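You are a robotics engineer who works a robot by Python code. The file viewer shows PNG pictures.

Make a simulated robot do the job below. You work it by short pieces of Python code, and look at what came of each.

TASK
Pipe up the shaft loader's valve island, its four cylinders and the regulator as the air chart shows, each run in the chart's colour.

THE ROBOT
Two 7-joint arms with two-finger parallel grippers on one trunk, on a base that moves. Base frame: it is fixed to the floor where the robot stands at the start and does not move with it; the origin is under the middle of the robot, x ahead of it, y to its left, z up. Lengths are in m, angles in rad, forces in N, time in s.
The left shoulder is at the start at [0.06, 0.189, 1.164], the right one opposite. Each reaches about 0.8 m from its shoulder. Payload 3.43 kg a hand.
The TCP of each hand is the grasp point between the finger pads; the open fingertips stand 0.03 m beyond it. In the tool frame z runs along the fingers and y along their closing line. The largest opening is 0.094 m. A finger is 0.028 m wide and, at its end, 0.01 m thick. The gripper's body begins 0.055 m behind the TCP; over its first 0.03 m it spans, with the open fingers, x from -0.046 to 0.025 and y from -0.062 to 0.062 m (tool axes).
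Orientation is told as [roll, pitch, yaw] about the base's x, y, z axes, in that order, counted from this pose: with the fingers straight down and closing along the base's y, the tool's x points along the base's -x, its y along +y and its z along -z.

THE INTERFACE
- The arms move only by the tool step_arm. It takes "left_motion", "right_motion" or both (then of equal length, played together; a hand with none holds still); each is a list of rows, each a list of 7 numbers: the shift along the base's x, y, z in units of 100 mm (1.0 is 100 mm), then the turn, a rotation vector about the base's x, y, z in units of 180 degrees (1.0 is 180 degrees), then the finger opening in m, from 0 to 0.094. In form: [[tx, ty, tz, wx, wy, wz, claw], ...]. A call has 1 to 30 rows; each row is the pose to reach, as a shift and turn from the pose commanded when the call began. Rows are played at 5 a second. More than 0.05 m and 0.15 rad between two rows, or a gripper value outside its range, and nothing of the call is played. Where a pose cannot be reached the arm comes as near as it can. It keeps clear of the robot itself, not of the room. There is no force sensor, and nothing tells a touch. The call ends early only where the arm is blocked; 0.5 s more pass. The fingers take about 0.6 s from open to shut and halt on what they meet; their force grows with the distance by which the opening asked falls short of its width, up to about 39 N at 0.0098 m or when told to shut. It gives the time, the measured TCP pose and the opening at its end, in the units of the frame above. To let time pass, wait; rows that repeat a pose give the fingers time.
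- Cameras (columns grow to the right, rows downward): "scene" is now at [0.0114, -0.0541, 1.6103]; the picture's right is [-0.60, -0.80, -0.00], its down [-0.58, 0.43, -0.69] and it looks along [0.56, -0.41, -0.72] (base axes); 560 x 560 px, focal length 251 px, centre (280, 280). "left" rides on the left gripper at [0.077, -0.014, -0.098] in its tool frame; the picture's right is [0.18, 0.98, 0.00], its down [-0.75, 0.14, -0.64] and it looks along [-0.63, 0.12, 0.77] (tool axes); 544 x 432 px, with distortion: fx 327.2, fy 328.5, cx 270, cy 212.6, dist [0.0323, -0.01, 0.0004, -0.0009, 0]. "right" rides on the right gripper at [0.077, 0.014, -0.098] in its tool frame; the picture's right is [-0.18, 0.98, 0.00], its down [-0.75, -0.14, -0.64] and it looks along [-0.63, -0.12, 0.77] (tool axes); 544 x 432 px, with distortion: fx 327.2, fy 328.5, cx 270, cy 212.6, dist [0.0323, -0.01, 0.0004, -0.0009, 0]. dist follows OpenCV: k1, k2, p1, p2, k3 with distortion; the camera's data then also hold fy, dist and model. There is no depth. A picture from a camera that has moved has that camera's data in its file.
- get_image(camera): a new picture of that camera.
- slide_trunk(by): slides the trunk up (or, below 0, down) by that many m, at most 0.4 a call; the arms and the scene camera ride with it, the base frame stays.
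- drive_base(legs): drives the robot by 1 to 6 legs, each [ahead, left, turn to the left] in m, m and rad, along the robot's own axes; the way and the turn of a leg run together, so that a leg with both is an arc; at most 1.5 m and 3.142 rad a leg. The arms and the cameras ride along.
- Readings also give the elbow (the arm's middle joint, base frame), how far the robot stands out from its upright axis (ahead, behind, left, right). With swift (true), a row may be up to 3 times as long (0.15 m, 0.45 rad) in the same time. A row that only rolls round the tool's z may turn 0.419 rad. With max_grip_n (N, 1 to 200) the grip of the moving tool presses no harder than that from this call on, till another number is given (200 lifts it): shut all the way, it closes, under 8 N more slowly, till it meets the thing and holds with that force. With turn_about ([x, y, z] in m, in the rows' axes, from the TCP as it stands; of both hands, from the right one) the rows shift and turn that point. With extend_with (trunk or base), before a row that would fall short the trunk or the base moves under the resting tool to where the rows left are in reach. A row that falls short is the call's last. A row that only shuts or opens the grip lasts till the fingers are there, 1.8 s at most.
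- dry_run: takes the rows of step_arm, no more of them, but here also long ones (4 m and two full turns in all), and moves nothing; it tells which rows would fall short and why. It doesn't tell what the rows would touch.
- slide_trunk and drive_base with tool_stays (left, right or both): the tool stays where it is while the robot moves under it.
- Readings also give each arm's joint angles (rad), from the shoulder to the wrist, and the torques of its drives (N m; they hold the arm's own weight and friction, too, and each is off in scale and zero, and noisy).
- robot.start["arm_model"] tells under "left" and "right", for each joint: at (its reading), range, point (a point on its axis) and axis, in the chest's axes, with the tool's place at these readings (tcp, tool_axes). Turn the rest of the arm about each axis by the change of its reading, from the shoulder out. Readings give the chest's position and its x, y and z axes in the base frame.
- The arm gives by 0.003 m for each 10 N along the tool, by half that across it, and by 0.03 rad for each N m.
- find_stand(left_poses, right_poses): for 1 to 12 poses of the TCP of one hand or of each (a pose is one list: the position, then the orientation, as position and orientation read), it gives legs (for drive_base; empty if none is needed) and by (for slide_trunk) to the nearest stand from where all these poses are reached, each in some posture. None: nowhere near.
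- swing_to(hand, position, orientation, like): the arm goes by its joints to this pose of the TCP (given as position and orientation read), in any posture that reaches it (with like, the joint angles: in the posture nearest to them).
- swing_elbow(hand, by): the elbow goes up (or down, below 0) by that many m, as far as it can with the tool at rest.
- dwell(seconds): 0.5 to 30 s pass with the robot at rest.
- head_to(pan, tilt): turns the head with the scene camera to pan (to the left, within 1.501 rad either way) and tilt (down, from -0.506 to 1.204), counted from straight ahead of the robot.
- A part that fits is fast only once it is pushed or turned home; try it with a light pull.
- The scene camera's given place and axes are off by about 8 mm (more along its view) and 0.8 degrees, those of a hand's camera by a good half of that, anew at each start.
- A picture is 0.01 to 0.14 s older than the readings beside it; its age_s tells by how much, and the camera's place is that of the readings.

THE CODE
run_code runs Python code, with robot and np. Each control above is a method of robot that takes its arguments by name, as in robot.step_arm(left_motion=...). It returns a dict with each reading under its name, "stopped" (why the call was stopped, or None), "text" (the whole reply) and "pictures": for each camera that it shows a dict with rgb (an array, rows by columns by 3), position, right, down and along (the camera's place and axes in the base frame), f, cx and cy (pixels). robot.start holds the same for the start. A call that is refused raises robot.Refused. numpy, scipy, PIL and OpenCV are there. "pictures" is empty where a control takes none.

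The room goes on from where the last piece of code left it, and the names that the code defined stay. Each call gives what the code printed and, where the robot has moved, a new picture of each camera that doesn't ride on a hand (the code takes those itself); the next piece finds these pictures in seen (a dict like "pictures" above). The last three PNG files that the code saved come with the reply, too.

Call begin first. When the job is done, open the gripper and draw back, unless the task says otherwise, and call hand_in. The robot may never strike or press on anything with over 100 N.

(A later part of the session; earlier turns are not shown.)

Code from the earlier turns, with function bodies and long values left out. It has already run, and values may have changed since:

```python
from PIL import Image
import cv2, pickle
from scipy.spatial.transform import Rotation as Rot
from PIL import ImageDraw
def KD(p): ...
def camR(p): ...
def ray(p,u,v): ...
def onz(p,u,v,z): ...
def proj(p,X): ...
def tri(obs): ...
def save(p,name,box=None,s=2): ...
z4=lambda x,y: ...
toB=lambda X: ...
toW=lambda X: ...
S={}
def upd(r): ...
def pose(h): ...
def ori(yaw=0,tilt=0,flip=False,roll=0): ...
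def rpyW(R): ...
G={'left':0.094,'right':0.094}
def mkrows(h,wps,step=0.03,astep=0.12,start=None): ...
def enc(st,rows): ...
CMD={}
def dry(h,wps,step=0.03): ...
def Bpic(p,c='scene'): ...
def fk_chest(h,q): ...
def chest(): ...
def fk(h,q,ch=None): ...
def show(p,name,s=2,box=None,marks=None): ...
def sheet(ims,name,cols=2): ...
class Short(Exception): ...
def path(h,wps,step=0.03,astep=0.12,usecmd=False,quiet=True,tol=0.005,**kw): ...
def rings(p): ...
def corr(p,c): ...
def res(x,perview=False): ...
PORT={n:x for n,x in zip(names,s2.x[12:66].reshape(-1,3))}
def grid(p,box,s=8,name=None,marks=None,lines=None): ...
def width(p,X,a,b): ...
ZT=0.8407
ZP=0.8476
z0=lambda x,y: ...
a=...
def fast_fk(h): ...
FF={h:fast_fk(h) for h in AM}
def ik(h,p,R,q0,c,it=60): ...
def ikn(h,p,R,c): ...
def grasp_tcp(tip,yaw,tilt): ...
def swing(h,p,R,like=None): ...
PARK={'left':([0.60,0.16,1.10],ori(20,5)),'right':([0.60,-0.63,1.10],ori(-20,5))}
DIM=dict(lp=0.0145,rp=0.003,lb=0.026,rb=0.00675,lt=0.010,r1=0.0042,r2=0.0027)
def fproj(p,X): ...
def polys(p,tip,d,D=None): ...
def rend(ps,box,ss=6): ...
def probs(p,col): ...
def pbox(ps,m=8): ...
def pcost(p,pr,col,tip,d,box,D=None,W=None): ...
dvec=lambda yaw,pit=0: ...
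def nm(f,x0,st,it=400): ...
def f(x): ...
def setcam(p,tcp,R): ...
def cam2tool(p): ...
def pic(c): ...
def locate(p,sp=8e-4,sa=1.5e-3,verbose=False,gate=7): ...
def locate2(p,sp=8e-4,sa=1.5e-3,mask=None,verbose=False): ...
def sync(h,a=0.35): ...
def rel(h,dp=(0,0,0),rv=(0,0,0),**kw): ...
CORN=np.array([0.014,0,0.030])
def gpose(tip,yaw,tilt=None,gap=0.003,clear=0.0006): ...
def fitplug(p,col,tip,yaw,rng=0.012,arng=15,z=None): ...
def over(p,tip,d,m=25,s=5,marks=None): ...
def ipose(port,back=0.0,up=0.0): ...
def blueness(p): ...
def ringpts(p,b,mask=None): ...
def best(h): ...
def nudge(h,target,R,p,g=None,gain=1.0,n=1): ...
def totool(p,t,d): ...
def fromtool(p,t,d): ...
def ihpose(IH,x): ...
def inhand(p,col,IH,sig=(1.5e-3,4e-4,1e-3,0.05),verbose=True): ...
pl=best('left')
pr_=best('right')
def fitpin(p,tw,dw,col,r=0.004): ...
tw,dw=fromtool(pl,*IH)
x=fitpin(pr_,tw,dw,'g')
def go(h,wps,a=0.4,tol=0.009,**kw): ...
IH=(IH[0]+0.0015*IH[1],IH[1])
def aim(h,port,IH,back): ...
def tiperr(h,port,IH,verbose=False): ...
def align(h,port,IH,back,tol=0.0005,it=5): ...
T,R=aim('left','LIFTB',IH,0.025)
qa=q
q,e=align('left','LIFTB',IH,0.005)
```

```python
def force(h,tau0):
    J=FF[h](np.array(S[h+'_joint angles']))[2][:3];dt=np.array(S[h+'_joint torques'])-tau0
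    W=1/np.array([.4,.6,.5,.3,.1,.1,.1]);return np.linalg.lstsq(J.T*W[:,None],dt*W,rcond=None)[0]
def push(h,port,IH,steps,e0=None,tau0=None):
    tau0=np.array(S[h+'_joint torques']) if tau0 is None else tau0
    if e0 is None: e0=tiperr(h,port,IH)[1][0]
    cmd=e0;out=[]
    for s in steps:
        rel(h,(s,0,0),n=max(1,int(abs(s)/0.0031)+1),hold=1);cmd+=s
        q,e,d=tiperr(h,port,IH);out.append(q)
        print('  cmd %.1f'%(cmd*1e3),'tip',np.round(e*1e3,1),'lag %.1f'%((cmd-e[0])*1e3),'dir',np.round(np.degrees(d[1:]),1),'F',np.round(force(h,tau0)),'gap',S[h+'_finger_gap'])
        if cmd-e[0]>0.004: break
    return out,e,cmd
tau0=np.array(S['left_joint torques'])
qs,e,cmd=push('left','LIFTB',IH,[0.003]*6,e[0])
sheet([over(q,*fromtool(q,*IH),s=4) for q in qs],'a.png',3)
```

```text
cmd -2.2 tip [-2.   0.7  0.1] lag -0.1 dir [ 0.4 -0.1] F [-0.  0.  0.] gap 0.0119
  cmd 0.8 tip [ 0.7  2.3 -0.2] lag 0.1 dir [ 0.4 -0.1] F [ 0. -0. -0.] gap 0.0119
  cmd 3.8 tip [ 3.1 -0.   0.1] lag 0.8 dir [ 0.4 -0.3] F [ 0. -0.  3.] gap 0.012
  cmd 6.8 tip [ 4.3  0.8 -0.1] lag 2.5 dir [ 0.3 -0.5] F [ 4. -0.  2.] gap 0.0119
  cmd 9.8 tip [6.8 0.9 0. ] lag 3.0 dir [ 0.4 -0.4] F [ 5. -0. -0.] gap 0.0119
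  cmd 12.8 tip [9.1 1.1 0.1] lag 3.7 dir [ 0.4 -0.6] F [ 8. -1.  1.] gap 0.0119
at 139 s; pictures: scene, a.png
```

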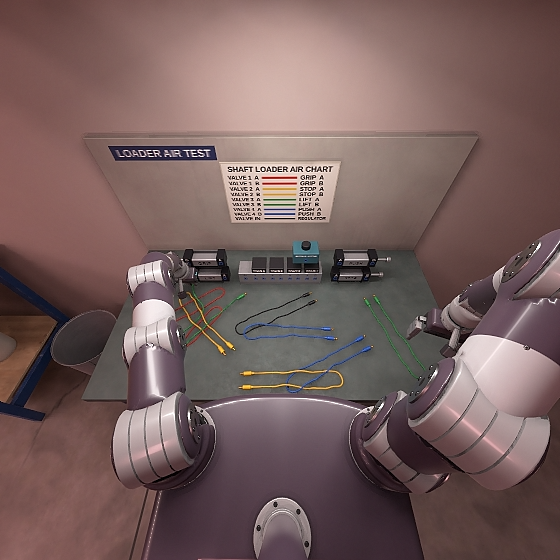

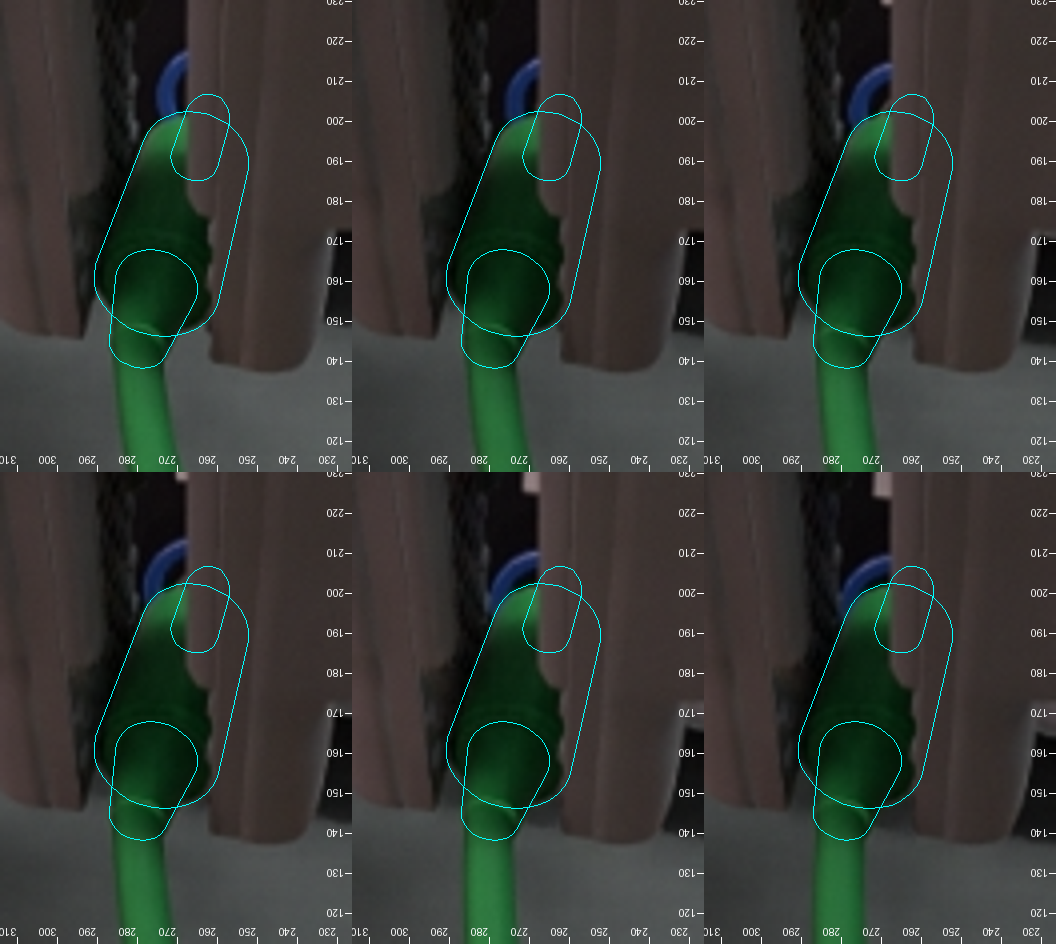

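```python
def push(h,port,IH,steps,cmd,tau0,fmax=24,lagmax=0.011):
    out=[]
    for s in steps:
        rel(h,(s,0,0),n=max(1,int(abs(s)/0.0031)+1),hold=1);cmd+=s
        q,e,d=tiperr(h,port,IH);out.append(q);F=force(h,tau0)
        print('  cmd %.1f'%(cmd*1e3),'tip',np.round(e*1e3,1),'lag %.1f'%((cmd-e[0])*1e3),'dir',np.round(np.degrees(d[1:]),1),'F',np.round(F),'gap',S[h+'_finger_gap'])
        if cmd-e[0]>lagmax or np.linalg.norm(F)>fmax: break
    return out,e,cmd
qs,e,cmd=push('left','LIFTB',IH,[0.002]*6,cmd,tau0)
sheet([over(q,*fromtool(q,*IH),s=4) for q in qs],'a.png',3)
```

```text
cmd 14.8 tip [9.8 0.7 0.2] lag 5.0 dir [ 0.3 -0.8] F [10. -1.  1.] gap 0.0119
  cmd 16.8 tip [12.   1.5 -0.4] lag 4.8 dir [ 0.4 -0.6] F [ 8. -1. -0.] gap 0.0119
  cmd 18.8 tip [13.7  1.4  0.2] lag 5.2 dir [ 0.3 -0.6] F [ 8. -1.  2.] gap 0.0119
  cmd 20.8 tip [13.3  1.2 -0.3] lag 7.5 dir [ 0.4 -0.9] F [11. -1.  1.] gap 0.0119
  cmd 22.8 tip [13.4  1.  -0.3] lag 9.5 dir [ 0.  -0.9] F [13. -2.  2.] gap 0.0119
!! None ['left hand out of reach, approached as far as the arm can: row 1 (row 1: joint 5 at its end (1 is at the shoulder); short by 0.003 m and 0.0 rad)']
  cmd 24.8 tip [13.3  1.1 -0.3] lag 11.5 dir [ 0.  -0.9] F [13. -2.  2.] gap 0.0119
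at 142 s; pictures: scene, a.png
```

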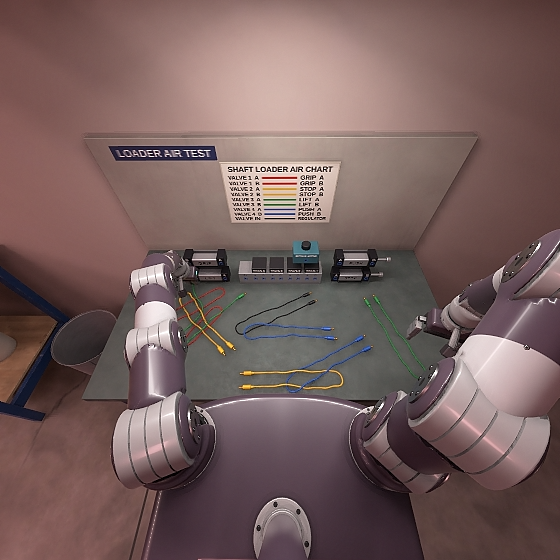

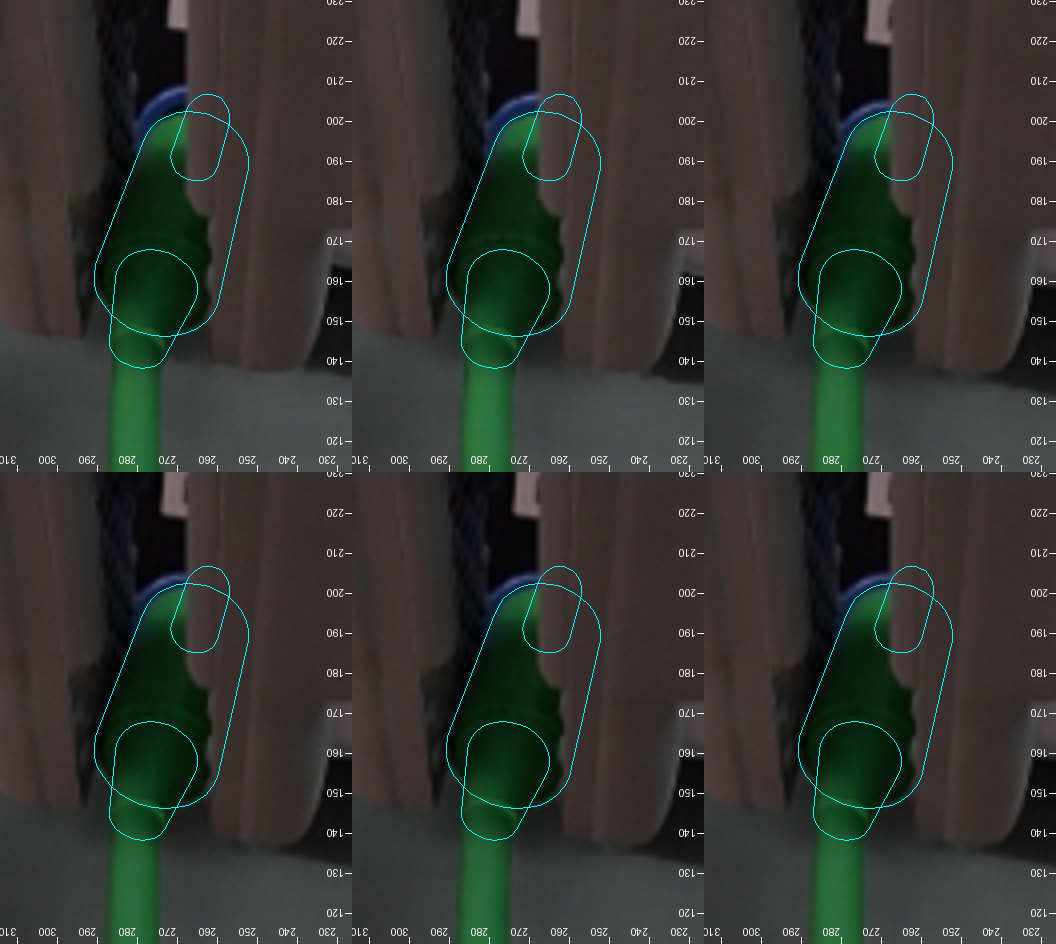

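```python
print(S['left_joint angles'])
for s in [-0.003,-0.003,-0.002,-0.002,-0.002]:
    qs,e,cmd=push('left','LIFTB',IH,[s],cmd,tau0)
    if force('left',tau0)[0]<-3: break
over(qs[-1],*fromtool(qs[-1],*IH),s=5).save('a.png')
```

```text
[0.347, 1.66, -0.279, 0.916, -2.876, -0.51, 2.581]
  cmd 21.8 tip [13.5  1.1  0.1] lag 8.3 dir [ 0.3 -0.6] F [ 9. -3.  3.] gap 0.0119
  cmd 18.8 tip [13.3  1.2 -0.1] lag 5.5 dir [ 0.3 -0.1] F [ 4. -3.  2.] gap 0.0119
  cmd 16.8 tip [13.4  1.8 -0.4] lag 3.4 dir [0.2 0.2] F [-0. -2.  0.] gap 0.0119
  cmd 14.8 tip [14.2 -0.3 -0.1] lag 0.6 dir [0.2 0.5] F [-4. -1.  1.] gap 0.0119
at 144 s; pictures: scene, a.png
```

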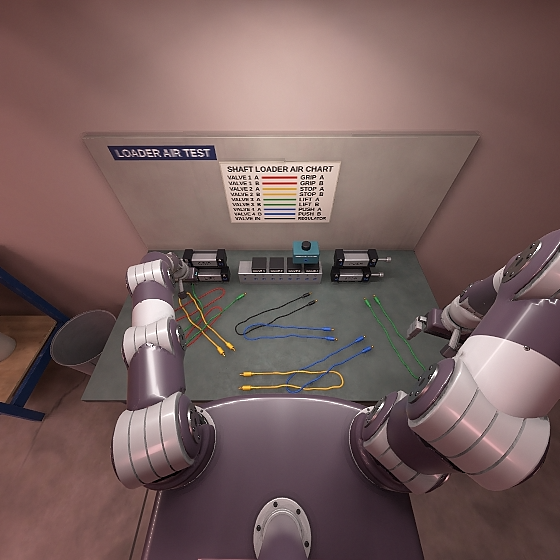

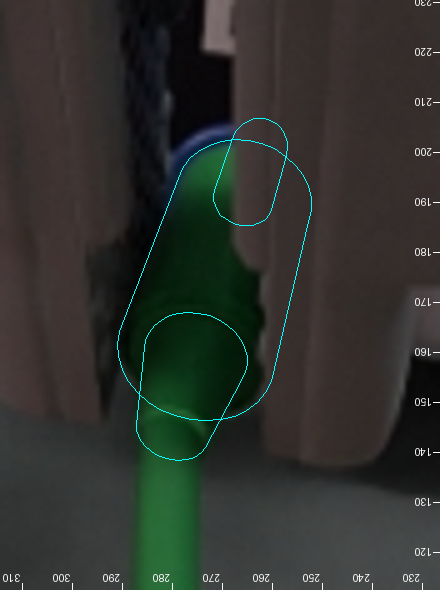

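```python
rel('left',(0.002,0,0));rel('left',g=0.028);CMD['left']=pose('left')
rel('left',(-0.012,0,0.035),n=3)
go('left',[([0.89,0.07,0.95],ori(40,15),0.094)],step=0.02,quiet=False);print(S['left_joint angles'])
q=best('left');tw=PORT['LIFTB']+[DIM['lp'],0,0];dw=np.array([1.,0,0])
sheet([show(q,None,1.5),over(q,tw,dw,s=7)],'a.png')
```

```text
Traceback (most recent call last):
  File "code33", line 4, in <module>
    go('left',[([0.89,0.07,0.95],ori(40,15),0.094)],step=0.02,quiet=False);print(S['left_joint angles'])
    ~~^^^^^^^^^^^^^^^^^^^^^^^^^^^^^^^^^^^^^^^^^^^^^^^^^^^^^^^^^^^^^^^^^^^^
  File "code29", line 3, in go
    r=path(h,wps,usecmd=True,tol=tol,**kw);sync(h,a);return r
  File "code12", line 14, in path
    raise Short(f"{h} stopped={r['stopped']} at {p} err {np.round(e*1000,1)} {np.round(ea,1)} {odd} q={S[h+'_joint angles']}")
Short: left stopped=None at [0.9201 0.1293 0.9434] err [30.1 59.3 -6.6] [  1.9  -6.5 -34.2] ['left hand out of reach, approached as far as the arm can: row 2 (row 2: joint 5 at its end (1 is at the shoulder); short by 0.014 m and 0.122 rad)'] q=[0.332, 1.421, -0.23, 1.251, -2.852, -0.346, 2.655]
at 147 s; pictures: scene
```

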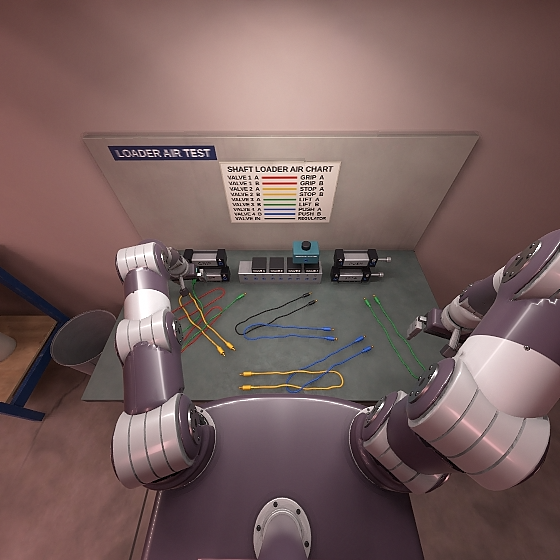

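```python
p_,R_=pose('left');CMD['left']=(p_,R_)
go('left',[([0.86,0.13,1.0],ori(0,22))],step=0.02,quiet=False);print(S['left_joint angles'])
def ikn(h,p,R,c=None,j3=0.45):
    c=chest()[0] if c is None else c
    sg=1 if h=='left' else -1
    sh=c+[0.06,0.19*sg,0];a=np.arctan2(*(p-0.205*R[:,2]-sh)[1::-1]);yaw=np.arctan2(-R[0,1],R[1,1])
    j7=(yaw-a+np.pi)%(2*np.pi)-np.pi
    return ik(h,np.array(p,float),R,[a*sg,0.6,j3,1.4,0,0.6,np.clip(j7*sg,-2.9,2.9)],c)
swing('left',[0.78,0.08,1.05],ori(0,8))
go('left',[([0.89,0.075,0.95],ori(40,15),0.094)],step=0.02,quiet=False);print(S['left_joint angles'])
q=best('left');tw=PORT['LIFTB']+[DIM['lp'],0,0];dw=np.array([1.,0,0])
sheet([show(q,None,1.5),over(q,tw,dw,s=7)],'a.png')
```

```text
left at [0.8606 0.1322 1.001 ] err mm [0.6 2.2 1. ] deg [ 0.1 -0.2  0.5] gap 0.094
[0.391, 1.115, -0.161, 1.635, -2.485, -0.239, 2.138]
left swung [0.7809 0.0801 1.0494] [0.304, 0.571, 0.387, 1.585, 0.086, 0.468, -0.379] None
left at [0.8906 0.0755 0.9489] err mm [ 0.6  0.5 -1.1] deg [0.3 0.  0.2] gap 0.094
[0.171, 1.08, 0.311, 1.061, -0.291, 0.478, 0.768]
at 154 s; pictures: scene, a.png
```

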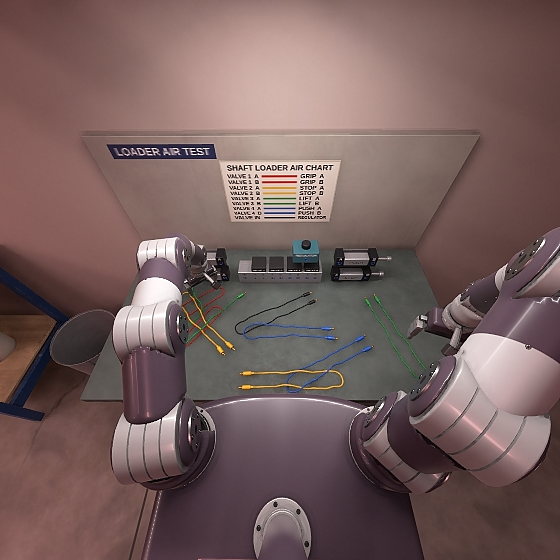

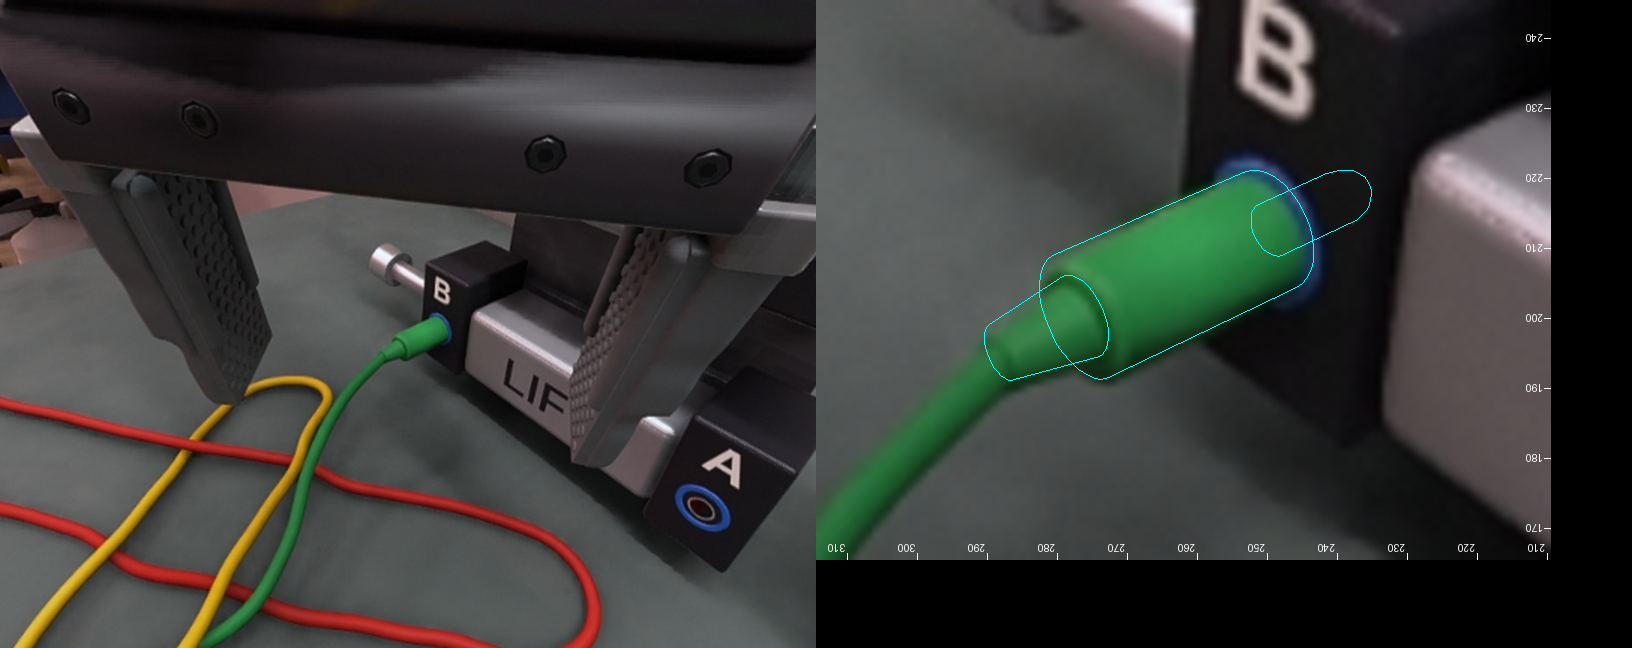

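```python
def plan(h,pts,Rg,q0=None,start=None,step=0.025,qg=None):
    "positions along a polyline, orientation from joint-space blend (normal wrist)"
    c=chest()[0];q0=np.array(S[h+'_joint angles']) if q0 is None else q0
    p0,Rs=start or CMD[h];P=np.array([p0,*pts],float)
    if qg is None:
        qg,ok=ikn(h,P[-1],Rg,c,j3=float(np.clip(q0[2],0.1,0.8)))
        if not ok: raise Short(f'goal not reachable {qg}')
    L=np.r_[0,np.cumsum(np.linalg.norm(np.diff(P,axis=0),axis=1))]
    ts=np.linspace(0,1,201);Rj=[FF[h](q0+(qg-q0)*t)[1] for t in ts]
    e0=Rot.from_matrix(Rs@Rj[0].T).as_rotvec();e1=Rot.from_matrix(Rg@Rj[-1].T).as_rotvec()
    Rj=[Rot.from_rotvec(e0*(1-t)+e1*t).as_matrix()@R for t,R in zip(ts,Rj)]
    ang=sum(np.linalg.norm(cv2.Rodrigues(a@b.T)[0]) for a,b in zip(Rj[1:],Rj))
    n=int(max(2,np.ceil(L[-1]/step),np.ceil(ang/0.1)));w=[];q=q0.copy();Q=[];okall=True
    for t in np.linspace(0,1,n+1)[1:]:
        p=np.array([np.interp(t*L[-1],L,P[:,k]) for k in range(3)]);R=Rj[int(round(t*200))];w.append((p,R))
        q,ok=ik(h,p,R,q,c);Q.append(q);okall&=ok
    return w,np.array(Q),okall
def travel(h,pts,Rg,g=None,step=0.025,**kw):
    w,Q,ok=plan(h,pts,Rg,step=step,**kw)
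    if not ok: raise Short(f'plan fails {Q}')
    go(h,[(p,R,g) for p,R in w],step=0.048,astep=0.148)
    q=S[h+'_joint angles']
    if abs(q[4])>2 or Q[:,5].min()<0.05: print('  wrist:',q,'planned min j6',Q[:,5].min().round(2))
def park(h):
    p=CMD[h][0];travel(h,[[min(p[0],0.84)-0.02,p[1],max(p[2],1.05)],PARK[h][0]],PARK[h][1],step=0.04)
def top(p,name='t.png',z=None,x0=0.46,x1=1.0,y0=-0.88,y1=0.42,s=1200):
    z=ZP if z is None else z
    xs=np.arange(x1,x0,-1/s);ys=np.arange(y1,y0,-1/s);Y,X=np.meshgrid(ys,xs)
    uv=fproj(p,np.c_[X.ravel(),Y.ravel(),np.full(X.size,z)]).reshape(*X.shape,2).astype(np.float32)
    im=cv2.remap(p['rgb'],uv[...,0],uv[...,1],cv2.INTER_CUBIC);im=np.clip(im*1.25,0,255).astype(np.uint8);im=Image.fromarray(im);d=ImageDraw.Draw(im)
    for x in np.arange(0.5,1.01,0.1):
        for y in np.arange(-0.8,0.41,0.1):
            u,v=(y1-y)*s,(x1-x)*s;d.line([u-3,v,u+3,v],fill='white');d.line([u,v-3,u,v+3],fill='white')
        d.text((2,(x1-x)*s),f'{x:.1f}',fill='white')
    for y in np.arange(-0.8,0.41,0.1): d.text(((y1-y)*s,im.height-12),f'{y:.1f}',fill='white')
    if name: im.save(name)
    return im
def T2(u,v,u2,v2):
    "tip and a point further back on the plug, in plan-view pixels"
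    a=np.array([1.0-v/1200,0.42-u/1200,ZP]);b=np.array([1.0-v2/1200,0.42-u2/1200,ZP]);return a,float(np.degrees(np.arctan2(*(a-b)[1::-1])))
PARK={'left':([0.56,0.30,1.10],ori(35,8)),'right':([0.56,-0.77,1.10],ori(-35,8))}
park('left');park('right');print(S['left_joint angles'],S['right_joint angles'])
top(pic('scene'))
```

```text
[1.058, 0.354, 0.424, 1.751, 0.131, 0.487, -0.567] [1.068, 0.278, 0.581, 1.641, 0.113, 0.524, -0.555]
at 158 s; pictures: scene, t.png
```

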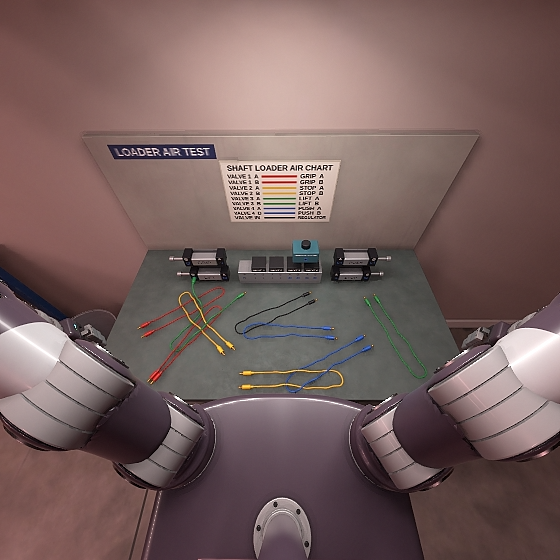

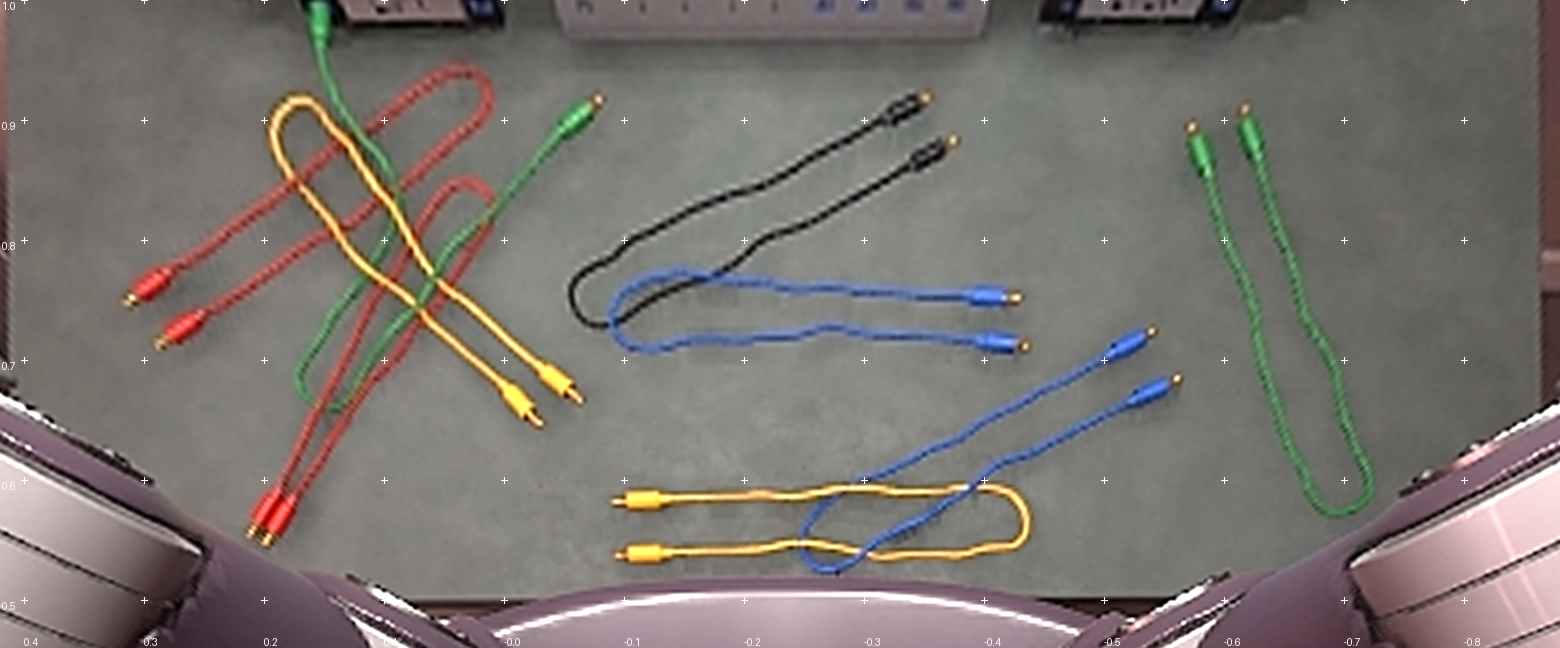

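```python
h='left';R=ori(0,5)
travel(h,[[0.8,0.22,1.02],[0.885,0.193,0.92]],R,g=0.026)
p=best(h);print(S['left_joint angles'])
mk=fproj(p,np.array([[x,0.193,ZT+0.002] for x in(0.88,0.89,0.90)]))
show(p,'a.png',2,marks=mk)
```

```text
[0.436, 1.531, 0.021, 0.574, 0.045, 0.937, -0.468]
at 161 s; pictures: scene, a.png
```

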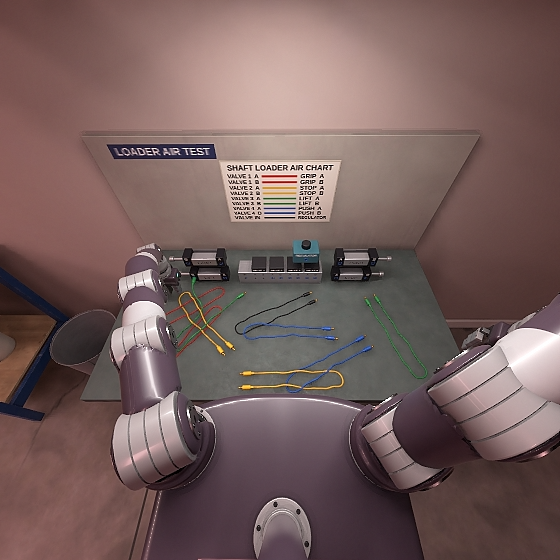

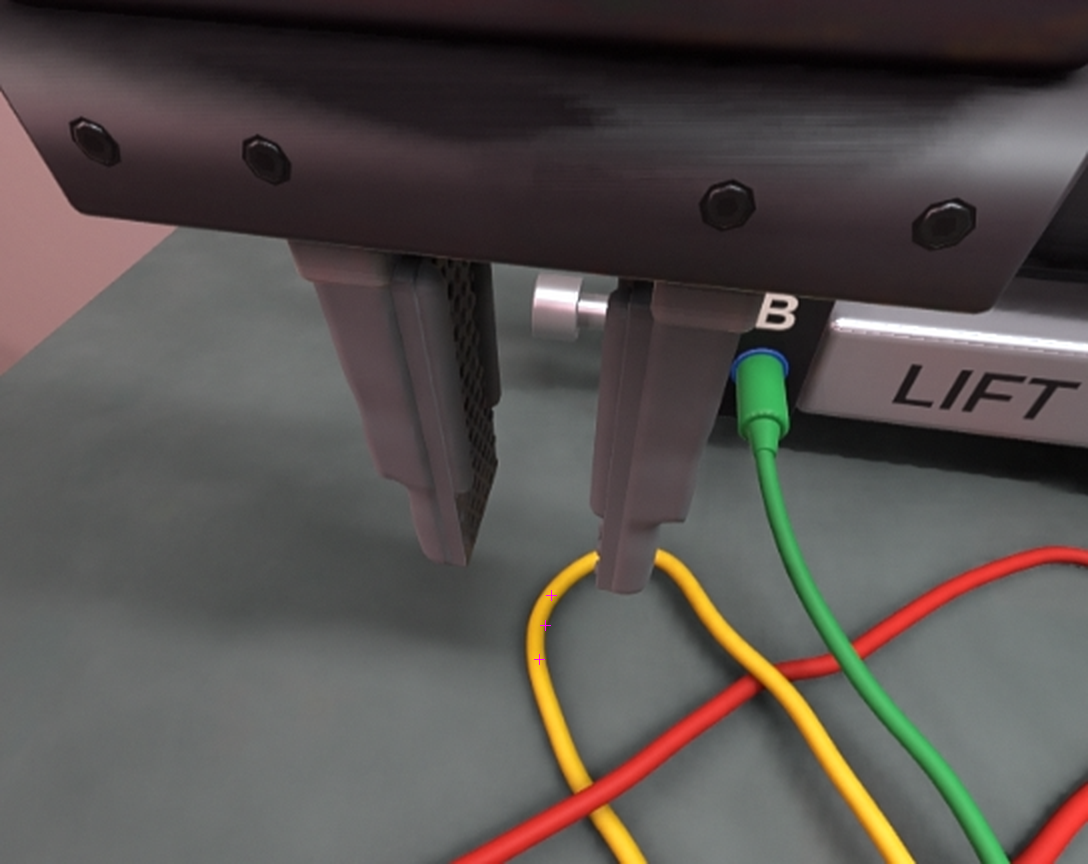

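```python
def down(h,T,R,g=None):
    go(h,[(np.array(T)+[0,0,0.006],R,g)],step=0.02);p=best(h);nudge(h,np.array(T),R,p)
R=ori(0,5)
down(h,[0.888,0.194,ZT+0.0318],R)
rel(h,g=0.0);print(S['left_finger_gap'])
go(h,[([0.888,0.2,0.9],ori(0,10)),([0.88,0.27,0.98],ori(10,25))],step=0.015)
a=pic('left')
go(h,[([0.86,0.30,1.10],ori(15,40))],step=0.015);print(S['left_finger_gap'],S['left_joint angles'])
sheet([show(a,None,1.3),show(pic('scene'),None,4,(90,220,290,400))],'a.png')
```

```text
['left hand out of reach, approached as far as the arm can: row 3 (row 3: joint 6 at its end (1 is at the shoulder); short by 0.008 m and 0.0 rad)']
!! None ['left hand out of reach, approached as far as the arm can: row 1 (row 1: joint 6 at its end (1 is at the shoulder); short by 0.008 m and 0.0 rad)']
0.0
Traceback (most recent call last):
  File "code37", line 7, in <module>
    go(h,[([0.888,0.2,0.9],ori(0,10)),([0.88,0.27,0.98],ori(10,25))],step=0.015)
    ~~^^^^^^^^^^^^^^^^^^^^^^^^^^^^^^^^^^^^^^^^^^^^^^^^^^^^^^^^^^^^^^^^^^^^^^^^^^
  File "code29", line 3, in go
    r=path(h,wps,usecmd=True,tol=tol,**kw);sync(h,a);return r
  File "code12", line 14, in path
    raise Short(f"{h} stopped={r['stopped']} at {p} err {np.round(e*1000,1)} {np.round(ea,1)} {odd} q={S[h+'_joint angles']}")
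Short: left stopped=None at [0.8757 0.2693 0.9921] err [-4.3 -0.7 12.1] [-0.1 -0.3  0.3] [] q=[0.602, 1.152, 0.133, 1.04, 0.424, 0.443, -0.773]
at 167 s; pictures: scene
```

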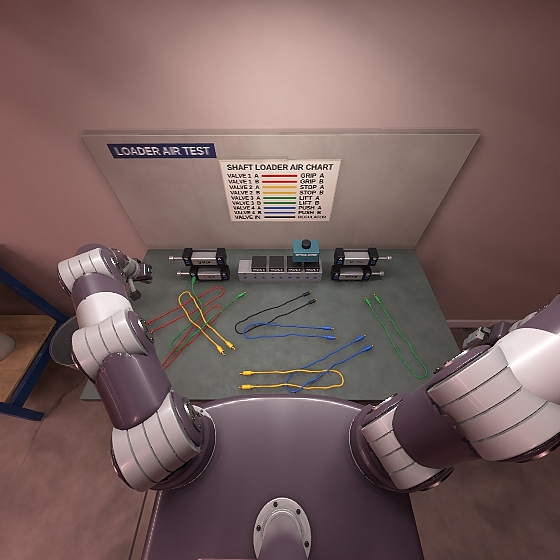

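```python
def oddl(r): return [l for l in r['text'].split('\n') if 'reach' in l or 'block' in l or 'short' in l]
def path(h,wps,step=0.03,astep=0.12,usecmd=True,quiet=True,tol=0.009,**kw):
    st,rows=mkrows(h,wps,step,astep,CMD.get(h) if usecmd else None)
    while rows:
        ch,rows=rows[:30],rows[30:]
        r=upd(robot.step_arm(**{h+'_motion':enc(st,ch)},**kw))
        G[h]=ch[-1][2]; st=ch[-1][:2]; CMD[h]=st
        p,R=pose(h);e=p-st[0]; ea=np.degrees(Rot.from_matrix(R@st[1].T).as_rotvec())
        if r['stopped'] or oddl(r) or np.linalg.norm(e)>tol or np.linalg.norm(ea)>3:
            CMD[h]=pose(h)
            raise Short(f"{h} stopped={r['stopped']} at {p} err {np.round(e*1000,1)} {np.round(ea,1)} {oddl(r)} q={S[h+'_joint angles']}")
    if not quiet: print(h,'at',p,'err mm',np.round(e*1000,1),'deg',np.round(ea,1),'gap',S[h+'_finger_gap'])
    return r
def rel(h,dp=(0,0,0),rv=(0,0,0),g=None,n=1,hold=0,**kw):
    g=G[h] if g is None else g
    rows=[[*map(float,toW(dp)*10*i/n),*map(float,toW(rv)/np.pi*i/n),float(g)] for i in range(1,n+1)]
    rows+=[rows[-1]]*hold
    r=upd(robot.step_arm(**{h+'_motion':rows},**kw));G[h]=g
    CMD[h]=(CMD[h][0]+np.array(dp),Rot.from_rotvec(rv).as_matrix()@CMD[h][1])
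    if r['stopped'] or oddl(r):
        CMD[h]=pose(h);raise Short(f"{r['stopped']} {oddl(r)} {S[h+'_joint angles']}")
    return r
def trunk(z):
    upd(robot.slide_trunk(by=float(z-chest()[0][2])))
    for k in CMD: CMD[k]=pose(k)
def base(x=None,y=None):
    c,Rc=chest();d=np.array([0 if x is None else x-c[0],0 if y is None else y-c[1],0])@Rc
    r=upd(robot.drive_base(legs=[[float(d[0]),float(d[1]),0]]))
    for k in CMD: CMD[k]=pose(k)
    print('base',chest()[0],np.degrees(np.arctan2(chest()[1][1,0],1)).round(2),r['stopped'])
trunk(1.215)
R=ori(0,12)
go(h,[([0.885,0.194,0.94],R,0.026)],quiet=False);print(S['left_joint angles'])
T=np.array([0.886,0.195,ZT+0.0005])-R@CORN
down(h,T,R);p=best(h);print((p['tcp']-T)*1e3,S['left_joint angles'])
rel(h,g=0.0);print(S['left_finger_gap'])
show(pic(h),'a.png',1.5)
```

```text
left at [0.884  0.1948 0.9396] err mm [-1.   0.8 -0.4] deg [ 0.3  0.1 -0.2] gap 0.026
[0.456, 1.22, 0.04, 0.995, 0.136, 0.702, -0.559]
[-1.4735 -1.1893  0.0938] [0.452, 1.431, 0.021, 0.813, 0.157, 0.688, -0.571]
0.004
at 171 s; pictures: scene, a.png
```

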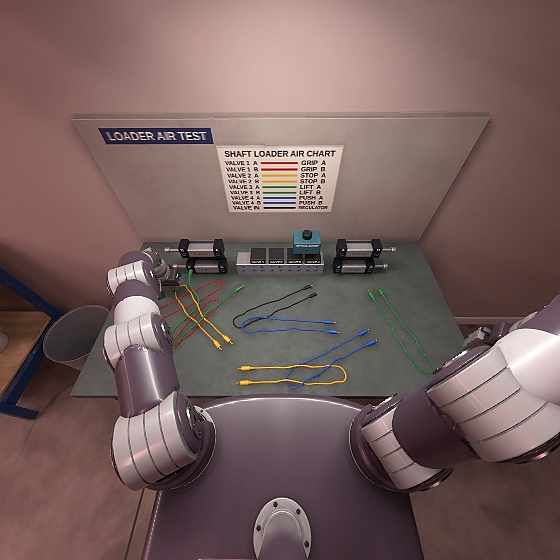

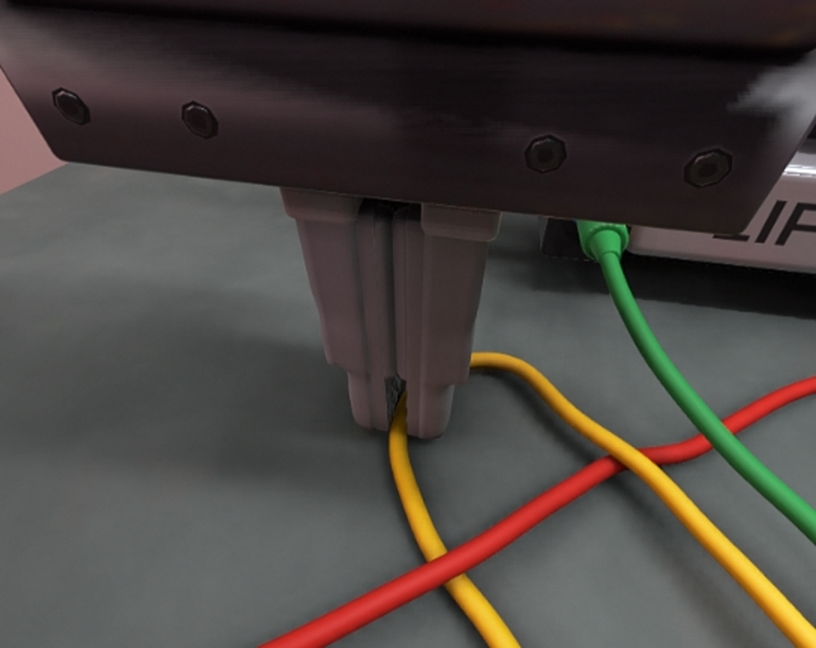

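```python
go(h,[([0.89,0.205,0.895],ori(0,15)),([0.89,0.28,0.97],ori(10,28))],step=0.015)
a=pic('left')
go(h,[([0.87,0.32,1.08],ori(15,40))],step=0.015);print(S['left_finger_gap'],S['left_joint angles'])
sheet([show(a,None,1.3),show(pic('left'),None,1.3),show(pic('scene'),None,3.5,(90,220,290,400))],'a.png')
```

```text
0.004 [0.709, 0.829, 0.23, 1.15, 0.81, 0.401, -1.121]
at 176 s; pictures: scene, a.png
```

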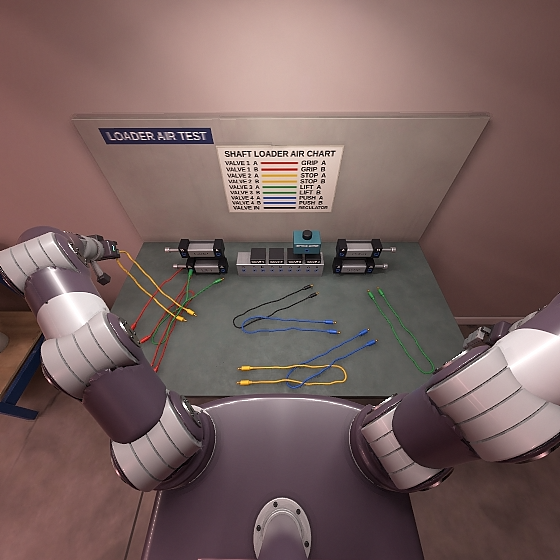

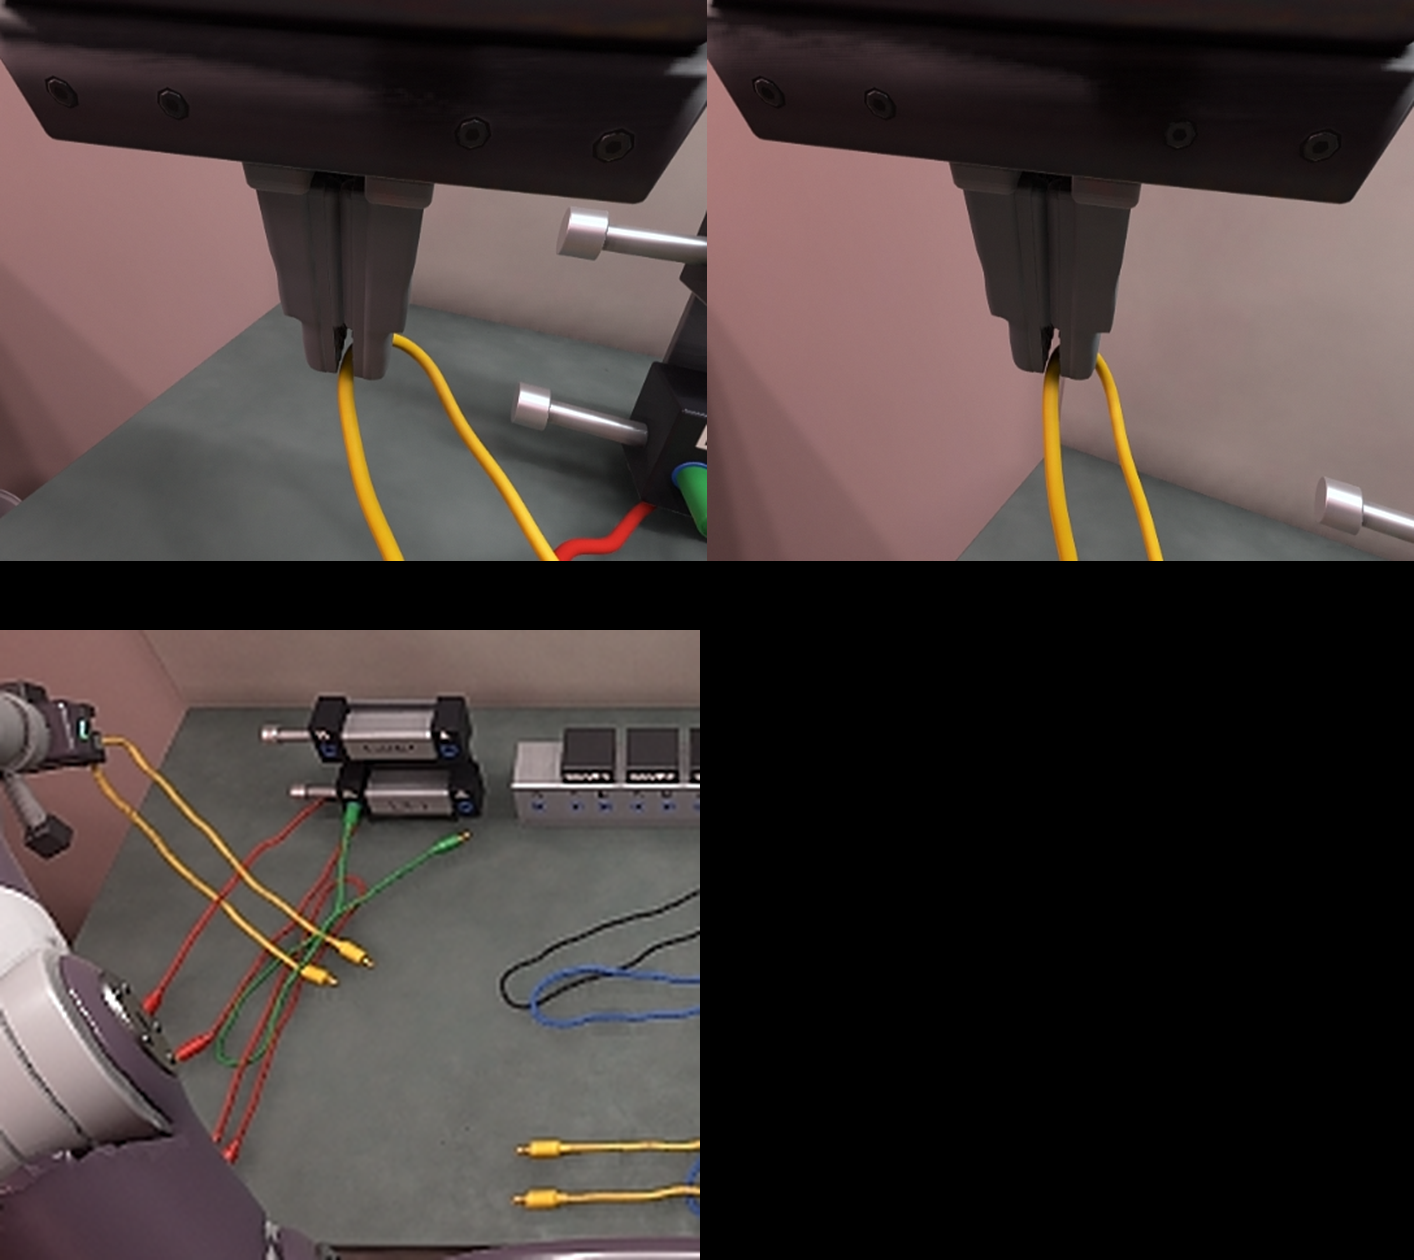

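```python
go(h,[([0.87,0.34,1.16],ori(20,48))],step=0.012);a=pic('scene')
go(h,[([0.85,0.33,1.27],ori(20,58))],step=0.012);print(S['left_finger_gap'],S['left_joint angles'])
sheet([show(a,None,3.5,(40,180,260,400)),show(pic('scene'),None,3.5,(40,180,260,400))],'a.png')
```

```text
0.004 [0.761, 0.412, 0.33, 1.243, 1.112, 0.398, -1.304]
at 181 s; pictures: scene, a.png
```

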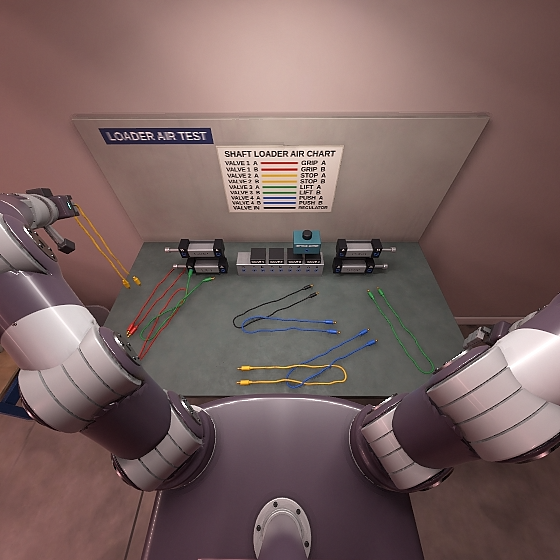

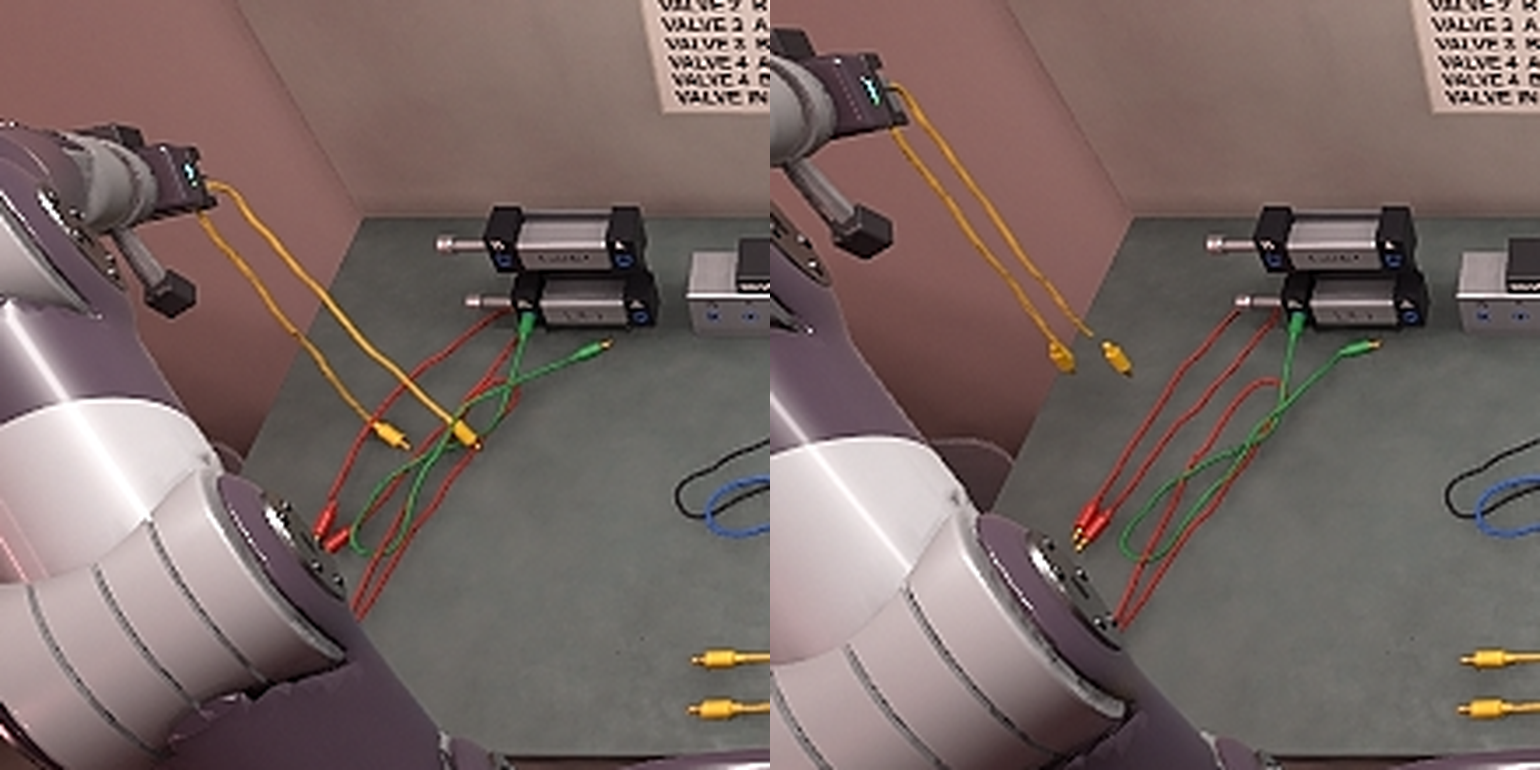

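```python
for tl in (25,35,45):
  for T in ([0.64,-0.26,1.27],[0.64,-0.15,1.15],[0.64,0.0,0.98]):
    print(tl,T,*ikn('left',np.array(T),ori(0,tl)))
w,Q,ok=plan(h,[[0.75,0.1,1.29],[0.63,-0.25,1.28]],ori(-10,35));print(ok,Q[:,4:6].T.round(2));print(dry(h,w[::2]))
```

```text
25 [0.64, -0.26, 1.27] [-0.825  -0.1711  0.3106  1.8177 -0.4013  0.9193  1.0274] True
25 [0.64, -0.15, 1.15] [-0.4863 -0.3142  0.5323  2.1967 -0.5478  0.3896  0.9604] True
25 [0.64, 0.0, 0.98] [ 0.2232 -0.3073  1.3325  1.8759  2.6764  0.2073 -2.8884] True
35 [0.64, -0.26, 1.27] [-0.9082 -0.2529  0.3757  1.8948 -0.6564  0.8348  1.287 ] True
35 [0.64, -0.15, 1.15] [-0.5594 -0.3088  0.48    2.3516 -1.314   0.3207  1.7745] True
35 [0.64, 0.0, 0.98] [ 0.2939 -0.3142  1.3866  1.9297  2.7238  0.4732 -3.002 ] False
45 [0.64, -0.26, 1.27] [-0.9925 -0.3142  0.4418  1.9681 -0.9551  0.8119  1.5968] True
45 [0.64, -0.15, 1.15] [-0.6421 -0.3142  0.5116  2.4474 -1.9315  0.4701  2.4571] True
45 [0.64, 0.0, 0.98] [ 0.3873 -0.3142  1.4854  1.9033  2.6408  0.7062 -3.002 ] False
True [[ 1.09  1.07  1.03  0.99  0.95  0.91  0.86  0.81  0.76  0.71  0.66  0.61  0.55  0.49  0.42  0.35  0.26  0.17  0.07 -0.04 -0.15 -0.27 -0.38 -0.48 -0.58]
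 [ 0.45  0.51  0.56  0.61  0.65  0.69  0.72  0.75  0.77  0.78  0.79  0.79  0.78  0.77  0.75  0.74  0.72  0.71  0.69  0.68  0.68  0.68  0.7   0.71  0.73]]
every row is in reach
at 183 s; pictures: scene
```

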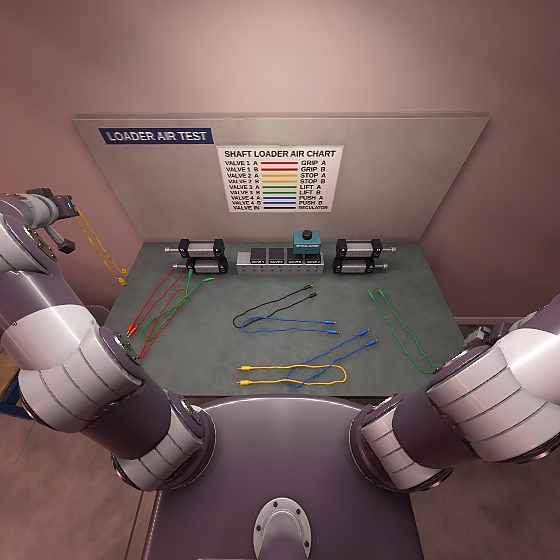

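```python
travel(h,[[0.75,0.1,1.29],[0.64,-0.25,1.27]],ori(-10,30),step=0.018)
upd(robot.dwell(seconds=4))
sc=pic('scene');mk=fproj(sc,np.array([[0.65,-0.25,z] for z in(0.84,0.9,1.0,1.1,1.2)]))
show(sc,'a.png',4,(150,200,400,420),marks=mk)
```

```text
at 199 s; pictures: scene, a.png
```

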